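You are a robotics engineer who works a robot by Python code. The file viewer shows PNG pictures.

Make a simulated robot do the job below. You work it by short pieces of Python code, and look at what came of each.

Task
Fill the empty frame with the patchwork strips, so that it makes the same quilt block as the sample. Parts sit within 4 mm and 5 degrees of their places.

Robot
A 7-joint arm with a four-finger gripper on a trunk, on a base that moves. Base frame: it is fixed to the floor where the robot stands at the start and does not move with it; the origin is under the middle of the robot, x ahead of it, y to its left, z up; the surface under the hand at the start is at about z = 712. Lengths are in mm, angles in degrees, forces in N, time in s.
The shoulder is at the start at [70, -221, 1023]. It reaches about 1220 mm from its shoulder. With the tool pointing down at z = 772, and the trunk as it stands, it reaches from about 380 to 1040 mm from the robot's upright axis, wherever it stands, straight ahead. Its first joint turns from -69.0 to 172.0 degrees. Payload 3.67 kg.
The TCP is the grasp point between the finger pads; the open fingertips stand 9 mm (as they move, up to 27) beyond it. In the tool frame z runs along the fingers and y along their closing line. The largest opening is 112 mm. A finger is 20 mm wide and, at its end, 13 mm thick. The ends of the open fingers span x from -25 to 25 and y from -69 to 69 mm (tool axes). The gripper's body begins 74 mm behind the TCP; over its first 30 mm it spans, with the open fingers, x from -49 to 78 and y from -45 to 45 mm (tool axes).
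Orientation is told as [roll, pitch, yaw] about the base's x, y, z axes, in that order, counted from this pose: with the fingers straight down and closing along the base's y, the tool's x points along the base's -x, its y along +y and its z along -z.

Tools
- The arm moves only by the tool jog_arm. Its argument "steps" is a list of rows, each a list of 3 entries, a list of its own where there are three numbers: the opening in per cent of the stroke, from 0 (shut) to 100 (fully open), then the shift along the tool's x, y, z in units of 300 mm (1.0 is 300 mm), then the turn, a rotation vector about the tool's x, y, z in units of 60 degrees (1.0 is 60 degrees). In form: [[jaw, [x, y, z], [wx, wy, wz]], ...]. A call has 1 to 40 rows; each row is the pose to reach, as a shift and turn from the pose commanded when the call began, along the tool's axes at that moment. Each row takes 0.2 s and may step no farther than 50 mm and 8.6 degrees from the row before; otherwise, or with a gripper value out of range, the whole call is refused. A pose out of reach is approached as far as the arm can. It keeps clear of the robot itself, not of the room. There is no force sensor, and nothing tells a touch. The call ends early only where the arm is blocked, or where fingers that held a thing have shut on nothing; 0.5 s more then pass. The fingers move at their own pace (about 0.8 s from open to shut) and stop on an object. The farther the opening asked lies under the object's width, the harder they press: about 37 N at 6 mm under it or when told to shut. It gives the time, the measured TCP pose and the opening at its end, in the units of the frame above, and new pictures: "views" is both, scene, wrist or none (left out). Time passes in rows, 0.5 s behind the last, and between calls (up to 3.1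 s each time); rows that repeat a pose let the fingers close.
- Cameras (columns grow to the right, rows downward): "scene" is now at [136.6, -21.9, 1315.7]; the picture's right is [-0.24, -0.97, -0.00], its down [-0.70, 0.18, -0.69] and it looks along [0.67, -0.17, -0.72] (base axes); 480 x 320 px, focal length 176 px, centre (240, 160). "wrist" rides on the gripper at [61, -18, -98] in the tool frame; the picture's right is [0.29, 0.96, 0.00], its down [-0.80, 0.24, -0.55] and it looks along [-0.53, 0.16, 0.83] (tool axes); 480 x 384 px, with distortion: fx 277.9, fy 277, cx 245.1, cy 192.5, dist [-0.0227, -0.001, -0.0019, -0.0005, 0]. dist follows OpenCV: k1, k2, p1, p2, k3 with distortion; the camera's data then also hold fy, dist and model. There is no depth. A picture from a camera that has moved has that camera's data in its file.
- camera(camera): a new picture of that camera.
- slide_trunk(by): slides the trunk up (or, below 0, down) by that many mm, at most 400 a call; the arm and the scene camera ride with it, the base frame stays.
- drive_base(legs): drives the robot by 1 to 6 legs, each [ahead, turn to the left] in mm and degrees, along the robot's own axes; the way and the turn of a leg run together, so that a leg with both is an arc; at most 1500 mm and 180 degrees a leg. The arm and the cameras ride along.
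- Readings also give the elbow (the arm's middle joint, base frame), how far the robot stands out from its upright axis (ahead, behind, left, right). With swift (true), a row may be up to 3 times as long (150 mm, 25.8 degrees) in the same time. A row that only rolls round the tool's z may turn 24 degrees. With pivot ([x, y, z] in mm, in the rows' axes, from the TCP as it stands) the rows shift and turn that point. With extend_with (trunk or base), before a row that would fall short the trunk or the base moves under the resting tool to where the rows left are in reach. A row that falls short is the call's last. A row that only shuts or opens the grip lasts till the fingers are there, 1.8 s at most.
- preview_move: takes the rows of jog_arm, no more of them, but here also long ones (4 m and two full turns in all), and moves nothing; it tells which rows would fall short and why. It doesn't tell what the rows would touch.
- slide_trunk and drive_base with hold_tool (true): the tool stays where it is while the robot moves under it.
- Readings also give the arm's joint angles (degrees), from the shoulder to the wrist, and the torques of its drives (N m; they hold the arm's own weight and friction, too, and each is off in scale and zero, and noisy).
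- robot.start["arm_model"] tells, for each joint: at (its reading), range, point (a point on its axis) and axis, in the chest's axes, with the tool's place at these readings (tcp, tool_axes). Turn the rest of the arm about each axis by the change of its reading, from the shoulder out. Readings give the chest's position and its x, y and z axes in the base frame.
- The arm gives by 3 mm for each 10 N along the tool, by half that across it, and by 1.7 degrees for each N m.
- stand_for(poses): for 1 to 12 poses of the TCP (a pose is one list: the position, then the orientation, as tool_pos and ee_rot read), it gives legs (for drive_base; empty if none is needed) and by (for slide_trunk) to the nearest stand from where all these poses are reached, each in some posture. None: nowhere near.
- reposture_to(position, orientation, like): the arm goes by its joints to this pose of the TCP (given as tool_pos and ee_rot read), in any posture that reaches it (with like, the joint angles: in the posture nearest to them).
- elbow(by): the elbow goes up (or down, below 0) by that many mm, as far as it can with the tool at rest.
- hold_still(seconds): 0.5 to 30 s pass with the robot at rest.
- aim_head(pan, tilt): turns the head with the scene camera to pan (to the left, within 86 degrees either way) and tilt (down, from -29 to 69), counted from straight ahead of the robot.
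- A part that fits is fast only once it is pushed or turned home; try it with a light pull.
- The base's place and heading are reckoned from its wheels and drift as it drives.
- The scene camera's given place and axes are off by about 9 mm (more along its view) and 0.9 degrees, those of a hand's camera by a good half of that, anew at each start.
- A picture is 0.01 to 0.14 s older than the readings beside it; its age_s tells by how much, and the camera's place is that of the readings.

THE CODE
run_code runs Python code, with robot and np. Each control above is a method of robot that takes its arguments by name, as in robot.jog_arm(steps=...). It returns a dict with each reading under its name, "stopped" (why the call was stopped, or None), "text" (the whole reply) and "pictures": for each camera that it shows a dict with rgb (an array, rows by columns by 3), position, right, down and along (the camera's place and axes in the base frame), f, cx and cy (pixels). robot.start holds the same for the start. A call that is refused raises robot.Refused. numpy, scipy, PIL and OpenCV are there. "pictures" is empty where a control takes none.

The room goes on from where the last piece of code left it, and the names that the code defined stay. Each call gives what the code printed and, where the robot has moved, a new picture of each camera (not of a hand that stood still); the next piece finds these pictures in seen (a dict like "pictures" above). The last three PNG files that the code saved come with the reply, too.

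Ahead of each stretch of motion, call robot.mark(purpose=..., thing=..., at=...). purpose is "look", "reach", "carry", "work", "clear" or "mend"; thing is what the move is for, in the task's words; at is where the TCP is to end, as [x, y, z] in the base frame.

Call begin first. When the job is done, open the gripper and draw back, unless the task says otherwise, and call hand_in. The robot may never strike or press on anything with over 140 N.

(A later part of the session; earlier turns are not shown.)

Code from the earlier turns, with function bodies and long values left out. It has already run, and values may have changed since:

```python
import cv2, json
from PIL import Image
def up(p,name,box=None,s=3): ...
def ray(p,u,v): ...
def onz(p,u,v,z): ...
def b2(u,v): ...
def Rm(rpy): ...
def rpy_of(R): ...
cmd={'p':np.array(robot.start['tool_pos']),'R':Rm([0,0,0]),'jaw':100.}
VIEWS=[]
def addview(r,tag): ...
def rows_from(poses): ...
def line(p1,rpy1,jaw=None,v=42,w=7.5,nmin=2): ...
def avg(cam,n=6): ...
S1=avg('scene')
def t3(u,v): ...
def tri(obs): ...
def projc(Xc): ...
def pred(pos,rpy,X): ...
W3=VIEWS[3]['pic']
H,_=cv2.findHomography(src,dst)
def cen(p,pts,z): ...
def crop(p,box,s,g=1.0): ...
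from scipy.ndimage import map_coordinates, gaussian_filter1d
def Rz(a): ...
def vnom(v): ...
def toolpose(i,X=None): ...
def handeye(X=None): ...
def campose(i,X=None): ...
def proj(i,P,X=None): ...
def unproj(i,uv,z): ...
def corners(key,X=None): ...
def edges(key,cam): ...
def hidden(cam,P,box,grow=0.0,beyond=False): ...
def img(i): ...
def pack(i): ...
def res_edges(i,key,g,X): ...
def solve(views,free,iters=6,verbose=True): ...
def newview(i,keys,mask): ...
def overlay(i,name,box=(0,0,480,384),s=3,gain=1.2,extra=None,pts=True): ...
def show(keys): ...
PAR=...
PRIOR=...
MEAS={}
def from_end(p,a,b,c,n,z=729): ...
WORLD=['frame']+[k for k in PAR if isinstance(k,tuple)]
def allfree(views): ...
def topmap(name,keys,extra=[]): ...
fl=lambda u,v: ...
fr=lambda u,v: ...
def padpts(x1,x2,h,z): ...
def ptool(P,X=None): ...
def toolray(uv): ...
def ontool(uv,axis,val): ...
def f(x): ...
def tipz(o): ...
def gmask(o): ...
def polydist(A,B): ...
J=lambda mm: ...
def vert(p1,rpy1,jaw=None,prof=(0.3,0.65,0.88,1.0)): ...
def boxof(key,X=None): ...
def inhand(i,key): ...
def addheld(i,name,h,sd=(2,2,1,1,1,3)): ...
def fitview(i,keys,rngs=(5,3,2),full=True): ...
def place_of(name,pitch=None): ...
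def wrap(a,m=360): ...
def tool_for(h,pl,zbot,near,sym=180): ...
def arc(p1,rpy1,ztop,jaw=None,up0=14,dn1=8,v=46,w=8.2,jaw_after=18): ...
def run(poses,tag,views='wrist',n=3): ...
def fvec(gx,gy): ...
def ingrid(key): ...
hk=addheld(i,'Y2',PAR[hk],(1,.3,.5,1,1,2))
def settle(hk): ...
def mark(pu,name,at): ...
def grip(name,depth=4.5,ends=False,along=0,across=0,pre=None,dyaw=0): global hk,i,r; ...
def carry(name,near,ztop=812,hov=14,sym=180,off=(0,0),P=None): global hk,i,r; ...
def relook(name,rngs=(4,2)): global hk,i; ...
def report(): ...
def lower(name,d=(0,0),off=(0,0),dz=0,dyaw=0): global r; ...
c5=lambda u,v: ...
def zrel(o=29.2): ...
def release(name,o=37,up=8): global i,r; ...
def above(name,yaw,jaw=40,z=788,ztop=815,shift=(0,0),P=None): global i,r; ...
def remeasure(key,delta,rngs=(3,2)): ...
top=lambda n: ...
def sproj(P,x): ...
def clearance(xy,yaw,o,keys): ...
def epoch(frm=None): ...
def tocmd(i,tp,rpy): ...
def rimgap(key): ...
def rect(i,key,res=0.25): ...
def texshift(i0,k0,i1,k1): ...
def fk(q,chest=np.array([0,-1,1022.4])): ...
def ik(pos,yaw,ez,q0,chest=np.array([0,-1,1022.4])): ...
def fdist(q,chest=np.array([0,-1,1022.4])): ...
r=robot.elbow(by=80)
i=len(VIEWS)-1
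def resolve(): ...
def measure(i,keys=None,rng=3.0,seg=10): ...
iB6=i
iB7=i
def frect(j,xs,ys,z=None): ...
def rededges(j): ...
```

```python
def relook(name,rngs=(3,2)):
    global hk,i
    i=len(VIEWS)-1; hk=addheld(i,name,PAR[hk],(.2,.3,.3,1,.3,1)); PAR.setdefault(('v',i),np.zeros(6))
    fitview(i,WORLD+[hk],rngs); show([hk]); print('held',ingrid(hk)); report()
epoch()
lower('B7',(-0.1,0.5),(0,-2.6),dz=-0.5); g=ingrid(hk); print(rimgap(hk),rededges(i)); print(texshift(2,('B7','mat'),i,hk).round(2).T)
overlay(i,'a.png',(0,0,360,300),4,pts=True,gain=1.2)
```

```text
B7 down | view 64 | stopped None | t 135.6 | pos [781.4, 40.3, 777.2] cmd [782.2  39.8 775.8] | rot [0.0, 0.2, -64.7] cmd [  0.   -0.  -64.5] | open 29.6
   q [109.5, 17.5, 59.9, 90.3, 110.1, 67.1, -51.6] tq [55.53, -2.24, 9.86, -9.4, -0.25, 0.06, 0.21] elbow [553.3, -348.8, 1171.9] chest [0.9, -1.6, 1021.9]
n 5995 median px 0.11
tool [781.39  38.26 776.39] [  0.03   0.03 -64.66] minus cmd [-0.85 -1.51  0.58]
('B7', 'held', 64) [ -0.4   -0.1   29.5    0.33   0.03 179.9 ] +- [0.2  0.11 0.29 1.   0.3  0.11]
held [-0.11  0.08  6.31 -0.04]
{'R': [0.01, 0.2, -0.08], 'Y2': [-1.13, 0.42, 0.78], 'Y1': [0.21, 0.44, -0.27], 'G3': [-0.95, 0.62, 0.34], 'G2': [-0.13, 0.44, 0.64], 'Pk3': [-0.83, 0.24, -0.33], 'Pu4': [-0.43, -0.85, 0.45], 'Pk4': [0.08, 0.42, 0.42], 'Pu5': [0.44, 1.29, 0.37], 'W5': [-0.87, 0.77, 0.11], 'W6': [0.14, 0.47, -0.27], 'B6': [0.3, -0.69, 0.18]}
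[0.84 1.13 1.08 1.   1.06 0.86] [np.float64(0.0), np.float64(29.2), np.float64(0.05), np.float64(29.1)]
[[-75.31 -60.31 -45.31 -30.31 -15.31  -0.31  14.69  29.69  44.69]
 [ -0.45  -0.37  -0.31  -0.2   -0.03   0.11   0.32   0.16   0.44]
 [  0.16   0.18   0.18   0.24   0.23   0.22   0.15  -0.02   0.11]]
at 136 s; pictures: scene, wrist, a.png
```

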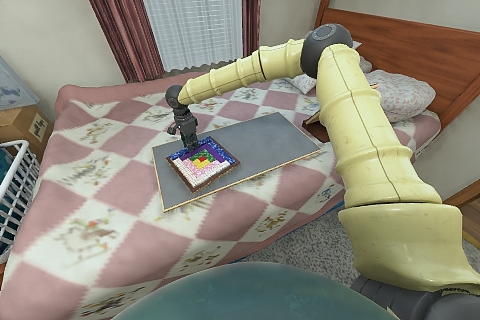

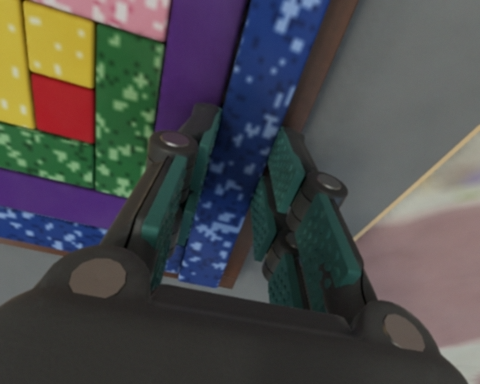

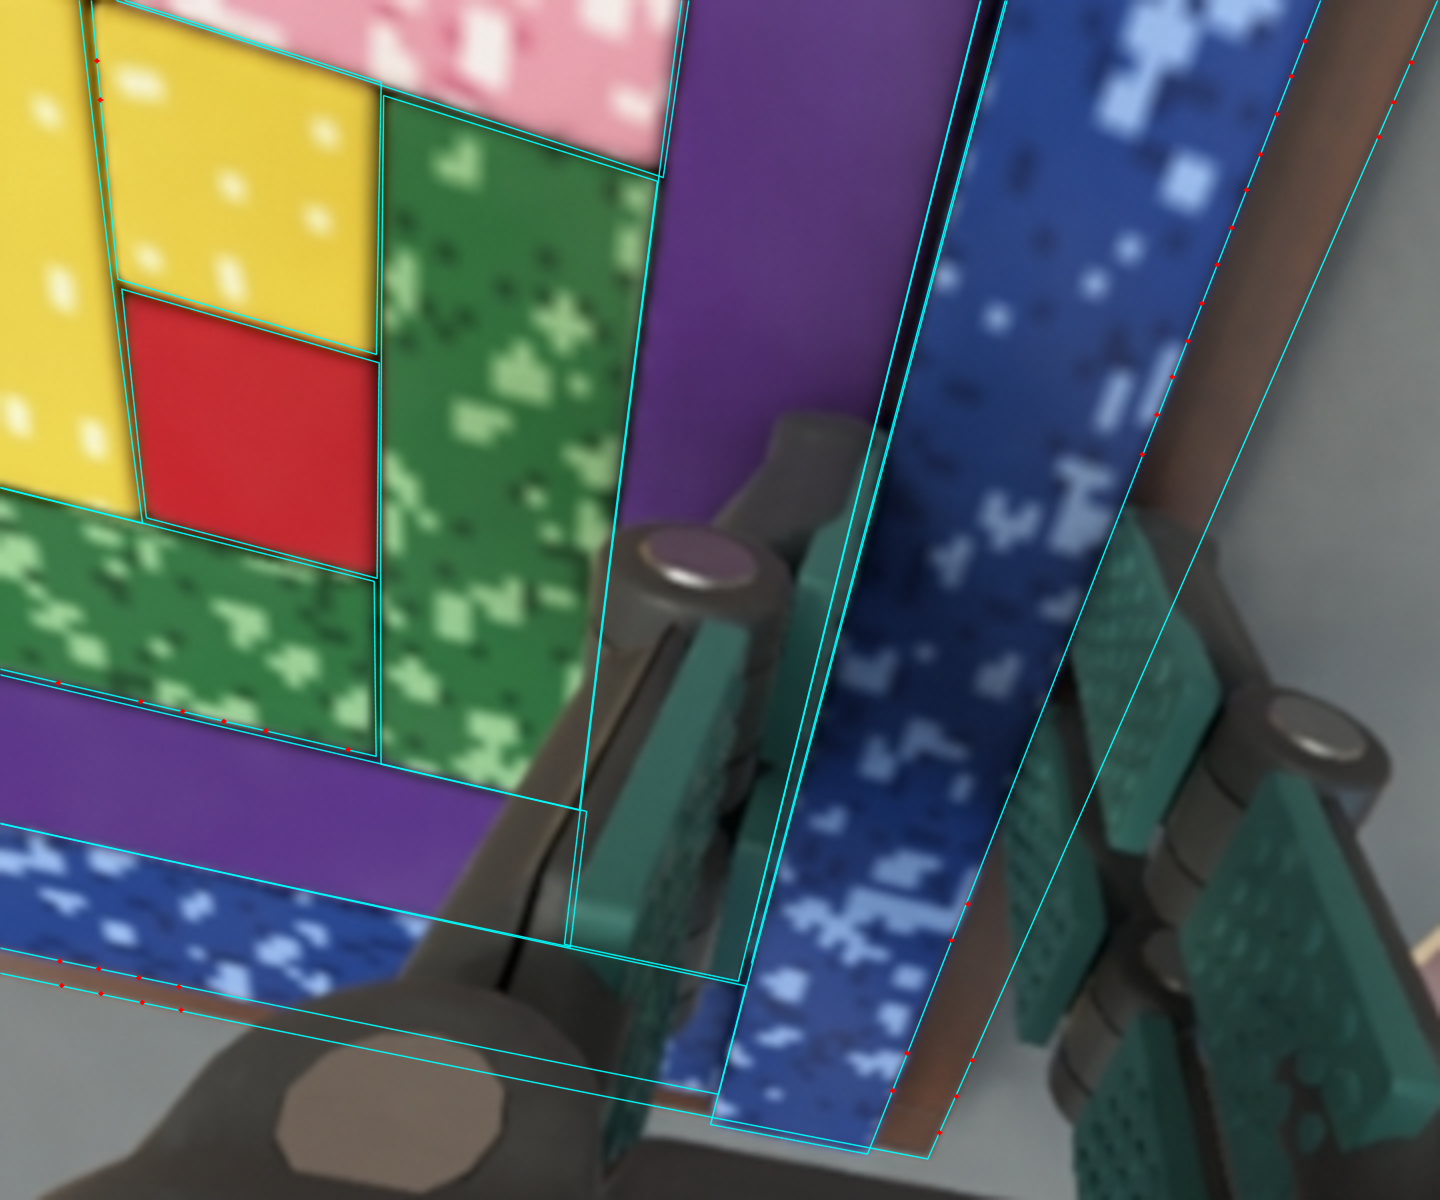

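```python
release('B7',o=39); print(texshift(2,('B7','mat'),i,('B7','fr')).round(2).T,rimgap(('B7','fr')))
overlay(i,'a.png',(0,0,360,300),4,pts=False,gain=1.2)
```

```text
release B7 | view 65 | stopped None | t 137.0 | pos [781.2, 39.7, 785.6] cmd [782.2  39.8 783.8] | rot [-0.1, 0.2, -64.7] cmd [  0.   -0.  -64.5] | open 38.6
   q [109.9, 17.6, 60.3, 90.4, 110.5, 67.6, -51.7] tq [55.34, -2.43, 9.78, -9.22, -0.49, 0.05, 0.18] elbow [550.1, -347.0, 1177.7] chest [1.1, -1.5, 1021.8]
n 6054 median px 0.11
tool [781.49  38.5  785.23] [ -0.     0.14 -64.87] minus cmd [-0.75 -1.27  1.41]
{'R': [0.01, 0.2, -0.08], 'Y2': [-1.13, 0.42, 0.78], 'Y1': [0.21, 0.38, -0.28], 'G3': [-0.95, 0.62, 0.33], 'G2': [-0.19, 0.44, 0.62], 'Pk3': [-0.83, 0.23, -0.33], 'Pu4': [-0.45, -0.84, 0.44], 'Pk4': [0.09, 0.41, 0.42], 'Pu5': [0.44, 1.29, 0.37], 'W5': [-0.87, 0.77, 0.1], 'W6': [0.14, 0.47, -0.28], 'B6': [0.23, -0.69, 0.18], 'B7': [-0.09, 0.26, -0.03]}
[[-90.31 -75.31 -60.31 -45.31 -30.31 -15.31  -0.31  14.69  29.69  44.69]
 [ -0.21  -0.18  -0.07  -0.06  -0.     0.15   0.23   0.38   0.2    0.45]
 [  0.21   0.18   0.18   0.16   0.17   0.15   0.05   0.05  -0.16  -0.06]] [0.86 1.28 1.06 1.16 1.04 0.87]
at 137 s; pictures: scene, wrist, a.png
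```

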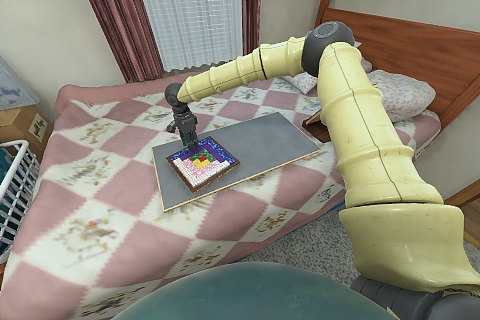

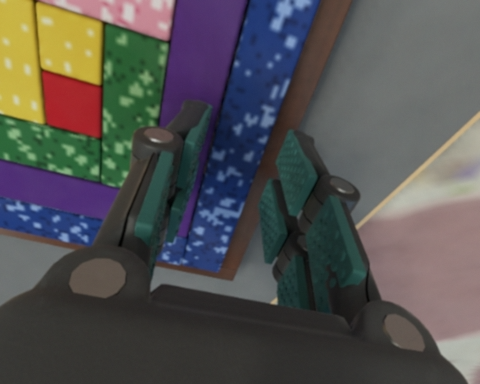

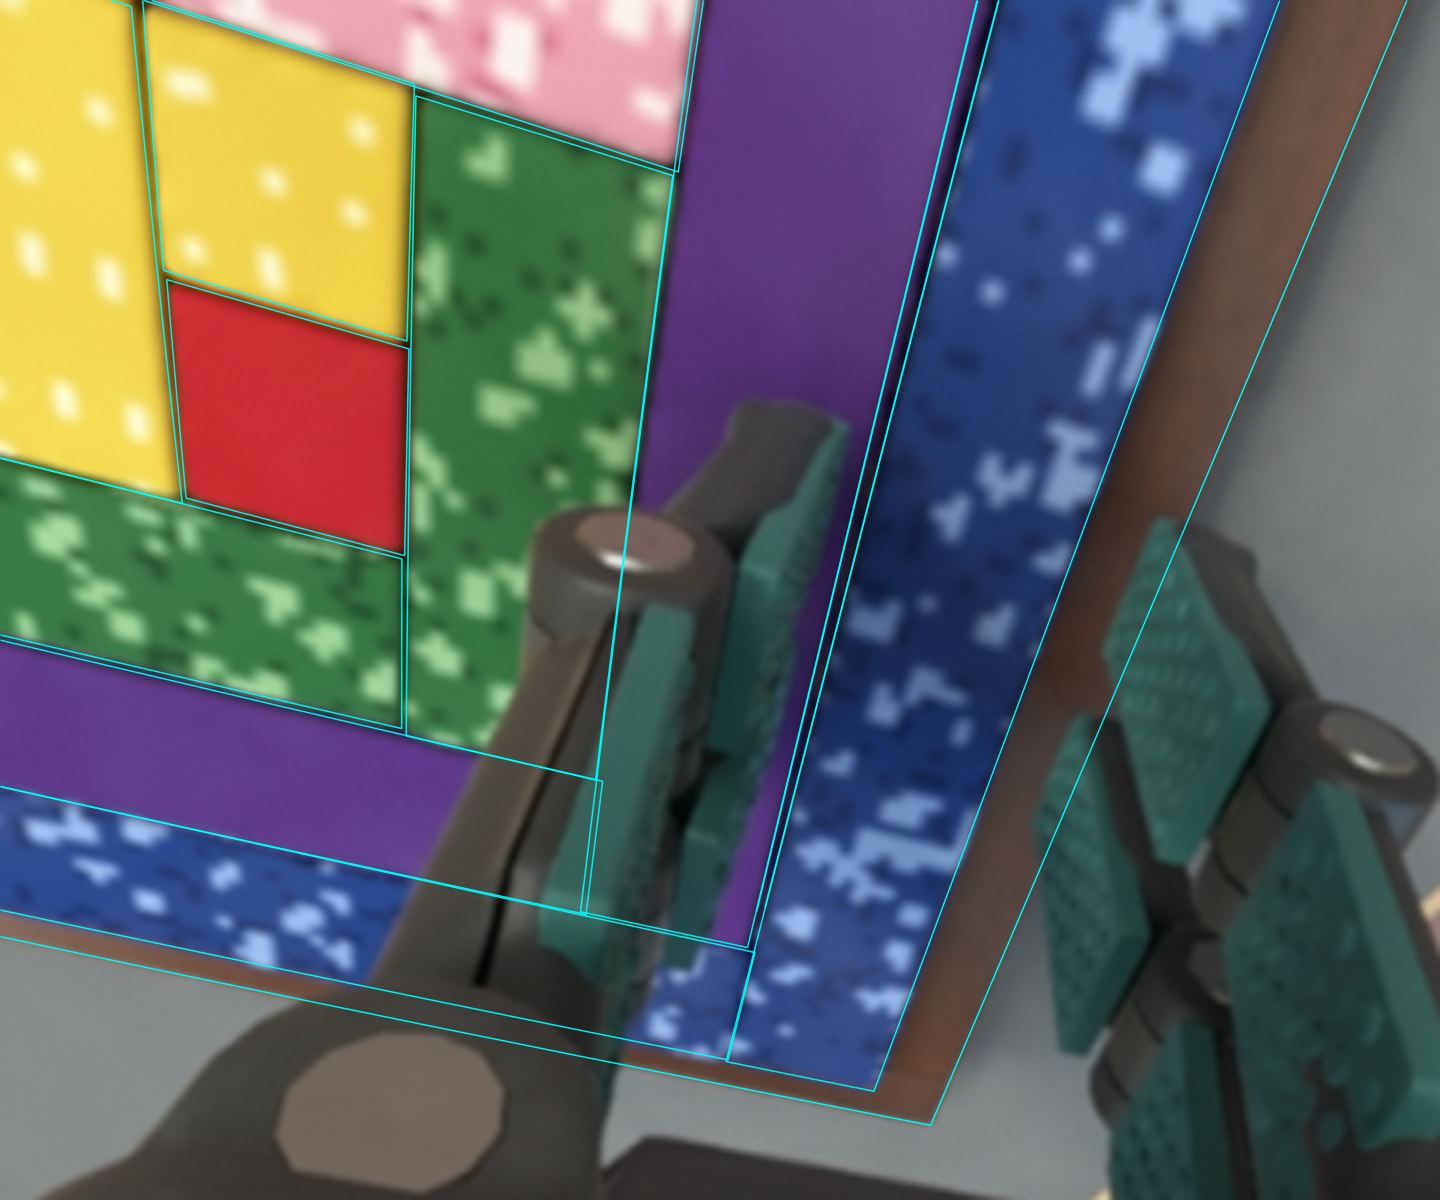

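```python
goal=[665,85,955]
print(pred(goal,[0,0,-64.5],corners('frame')[8:]).round())
robot.mark(purpose='clear',thing='the filled frame',at=goal)
p0=cmd['p'].copy(); g_=np.array(goal,float); c1=np.r_[p0[:2],850]; P=[]
for n,t in enumerate((0.12,0.33,0.53,0.7,0.85,0.95,1.0)):
    P.append(((1-t)**2*p0+2*t*(1-t)*c1+t*t*g_,cmd['R'],100.))
r=run(P,'drawn back','both',n=5); i=len(VIEWS)-1
epoch(); fitview(i,WORLD,(2,1.5)); report()
overlay(i,'a.png',(90,10,370,250),5,pts=False,gain=1.1)
t=np.arange(-130,130,0.3); A=np.clip(frect(i,t,-t)*1.15,0,255).astype(np.uint8)
S=np.array(Image.open('sample.png').crop((67,67,933,933)).resize(A.shape[1::-1]))
Image.fromarray(np.hstack([A,S])).save('cmp.png')
Sn=avg('scene',3); o=Image.new('RGB',(1300,1300)); o.paste(crop(S1,(140,85,400,215),5),(0,0)); o.paste(crop(Sn,(140,85,400,215),5),(0,650)); o.save('b.png')
```

```text
[[119. 204.]
 [278. 241.]
 [356.  87.]
 [132.  11.]]
drawn back | view 66 | stopped None | t 138.8 | pos [665.0, 85.3, 956.8] cmd [665.  85. 955.] | rot [0.0, 0.2, -64.7] cmd [  0.   -0.  -64.5] | open 111.9
   q [122.9, 18.7, 68.1, 102.1, 119.2, 74.9, -41.9] tq [47.97, -0.51, 9.25, -11.92, -0.38, -0.06, 0.03] elbow [498.9, -355.4, 1285.0] chest [1.1, -1.5, 1021.8]
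n 6164 median px 0.11
tool [665.56  84.1  955.46] [  0.15   0.15 -64.66] minus cmd [ 0.56 -0.9   0.46]
{'R': [0.01, 0.2, -0.09], 'Y2': [-1.13, 0.42, 0.78], 'Y1': [0.21, 0.37, -0.28], 'G3': [-0.96, 0.62, 0.33], 'G2': [-0.2, 0.43, 0.62], 'Pk3': [-0.66, 0.23, -0.12], 'Pu4': [-0.46, -0.83, 0.44], 'Pk4': [0.09, 0.42, 0.42], 'Pu5': [0.45, 1.29, 0.29], 'W5': [-0.63, 0.79, 0.3], 'W6': [-0.13, 0.15, -0.36], 'B6': [0.15, -0.38, 0.11], 'B7': [-0.22, 0.31, -0.08]}
at 139 s; pictures: scene, wrist, a.png, cmp.png, b.png
```

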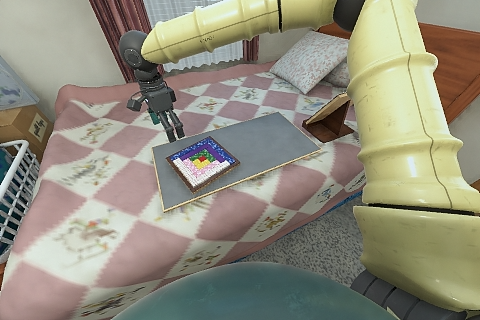

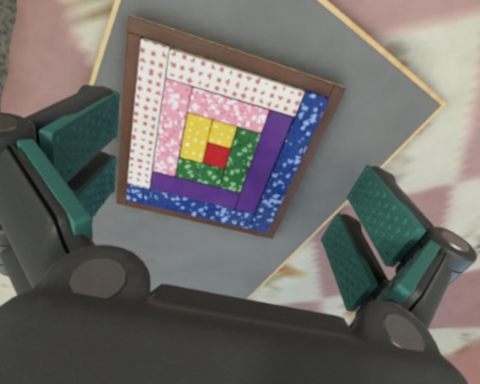

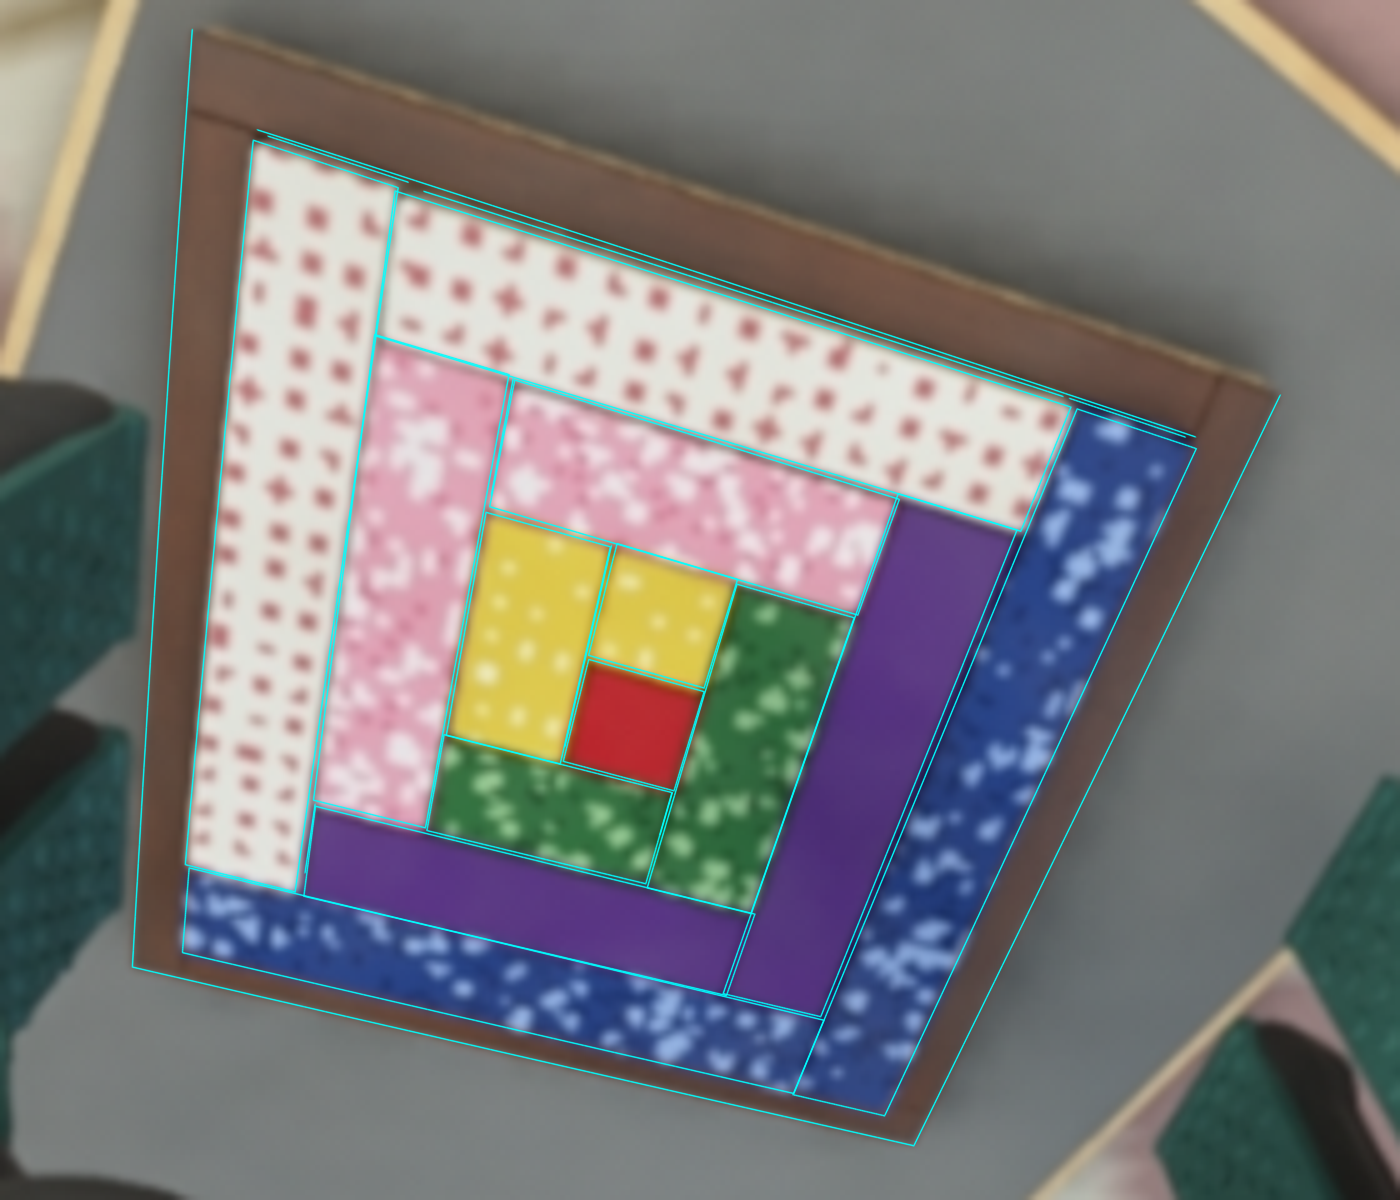

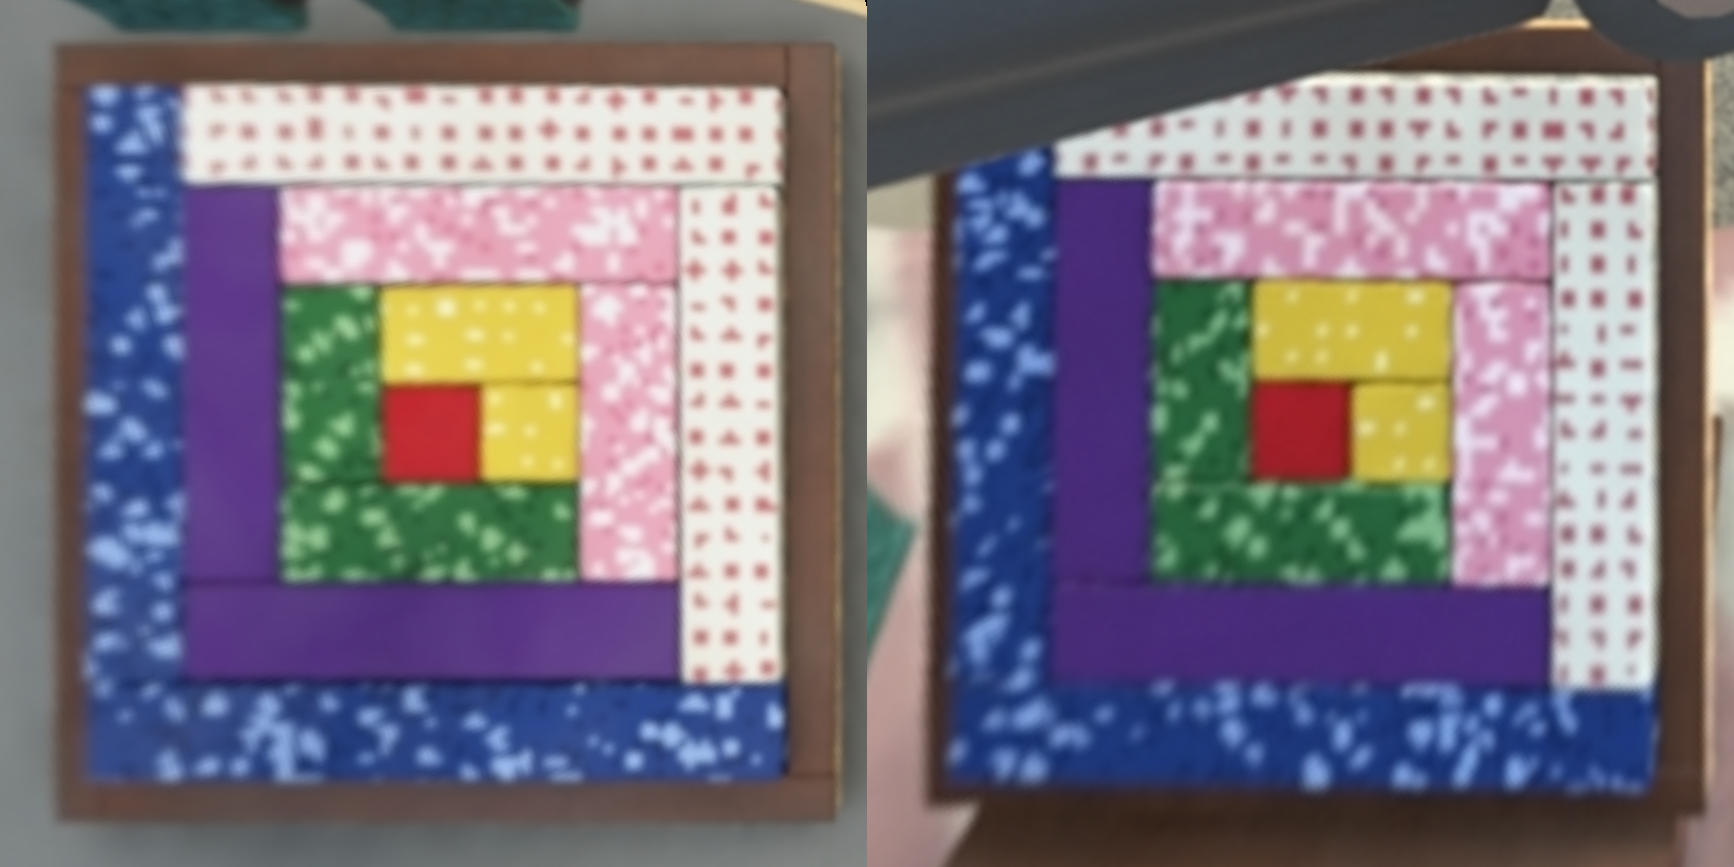

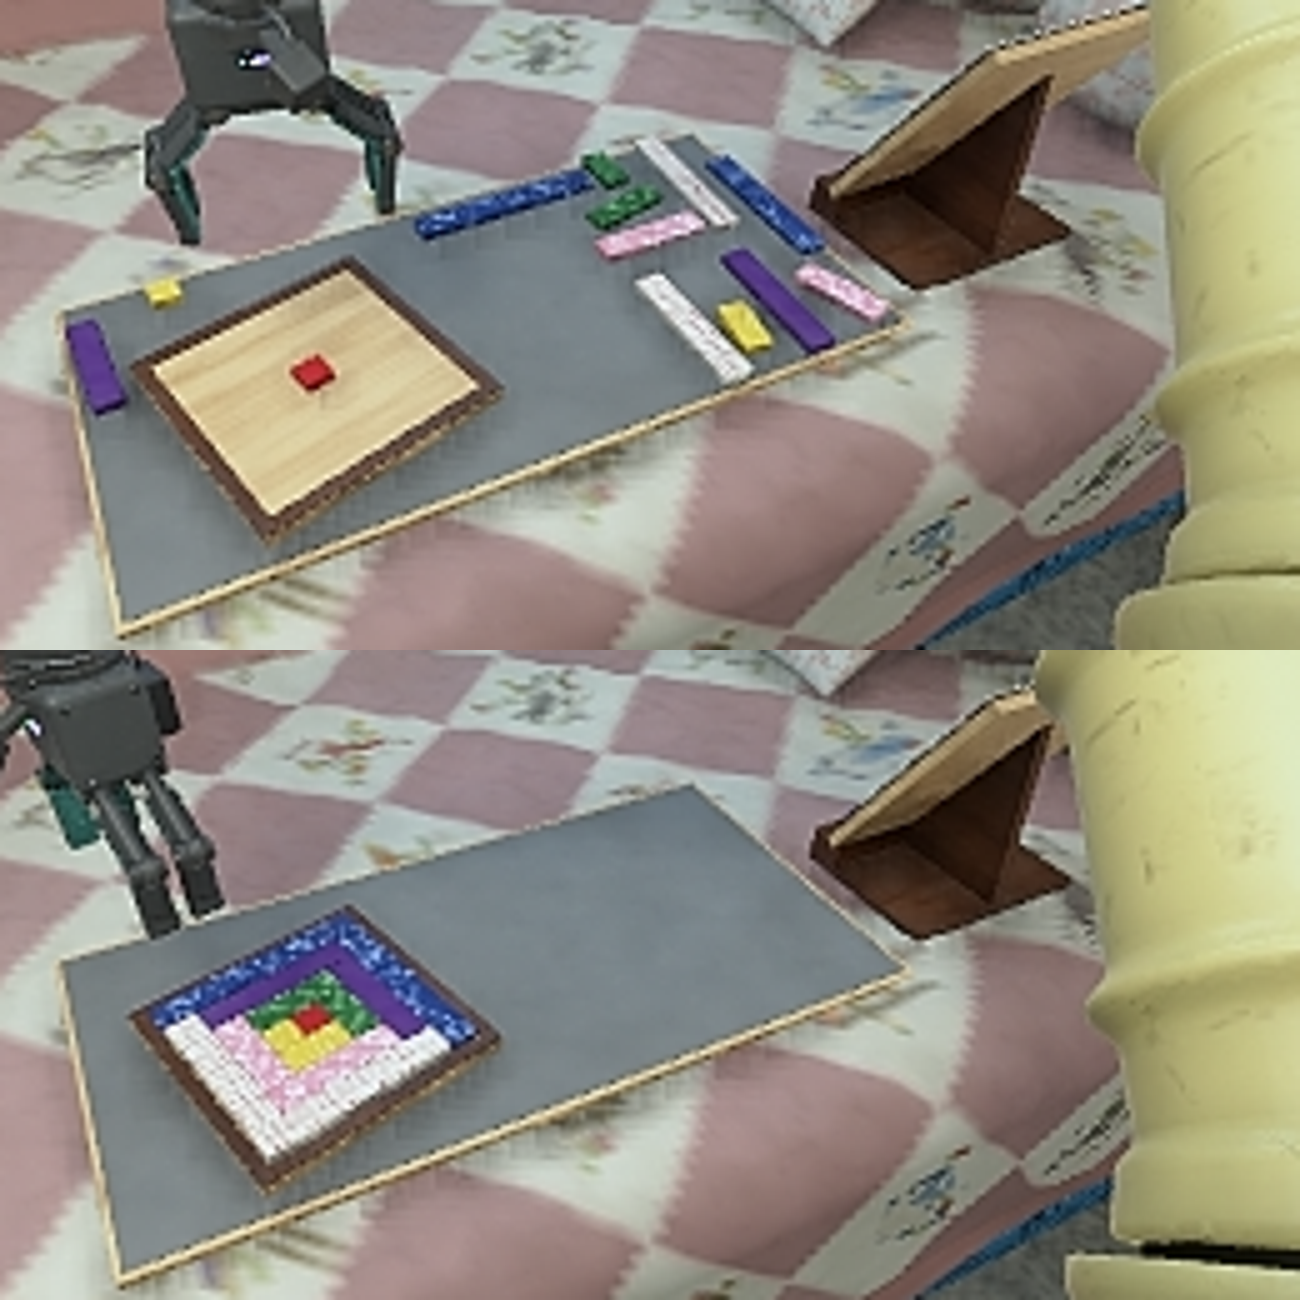

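```python
A=cv2.warpPerspective(W3['f32'],H,(1000,1100),flags=cv2.INTER_CUBIC)[...,2]
print('across a horizontal seam',np.percentile(A[720:785:5,160:245],30,axis=1).round())
print('across a vertical seam  ',np.percentile(A[765:845,220:285:5],30,axis=0).round())
B=np.clip((A[600:880,120:400]-65)*7,0,255).astype(np.uint8); Image.fromarray(B).resize((840,840),Image.BICUBIC).save('a.png')
```

```text
across a horizontal seam [92. 89. 88. 87. 89. 89. 86. 81. 82. 83. 84. 85. 97.]
across a vertical seam   [ 95.  99. 107. 107. 101.  95.  93.  85.  82.  81.  81.  83.  85.]
at 139 s; pictures: a.png
```

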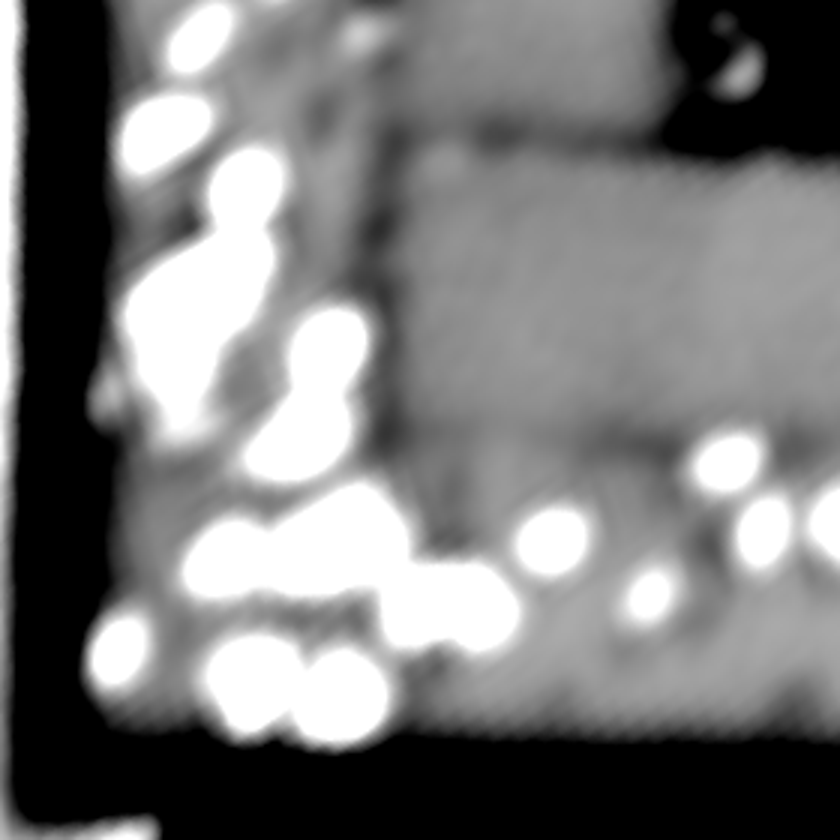

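Request:
hand_in()

```text
Handed in.
```

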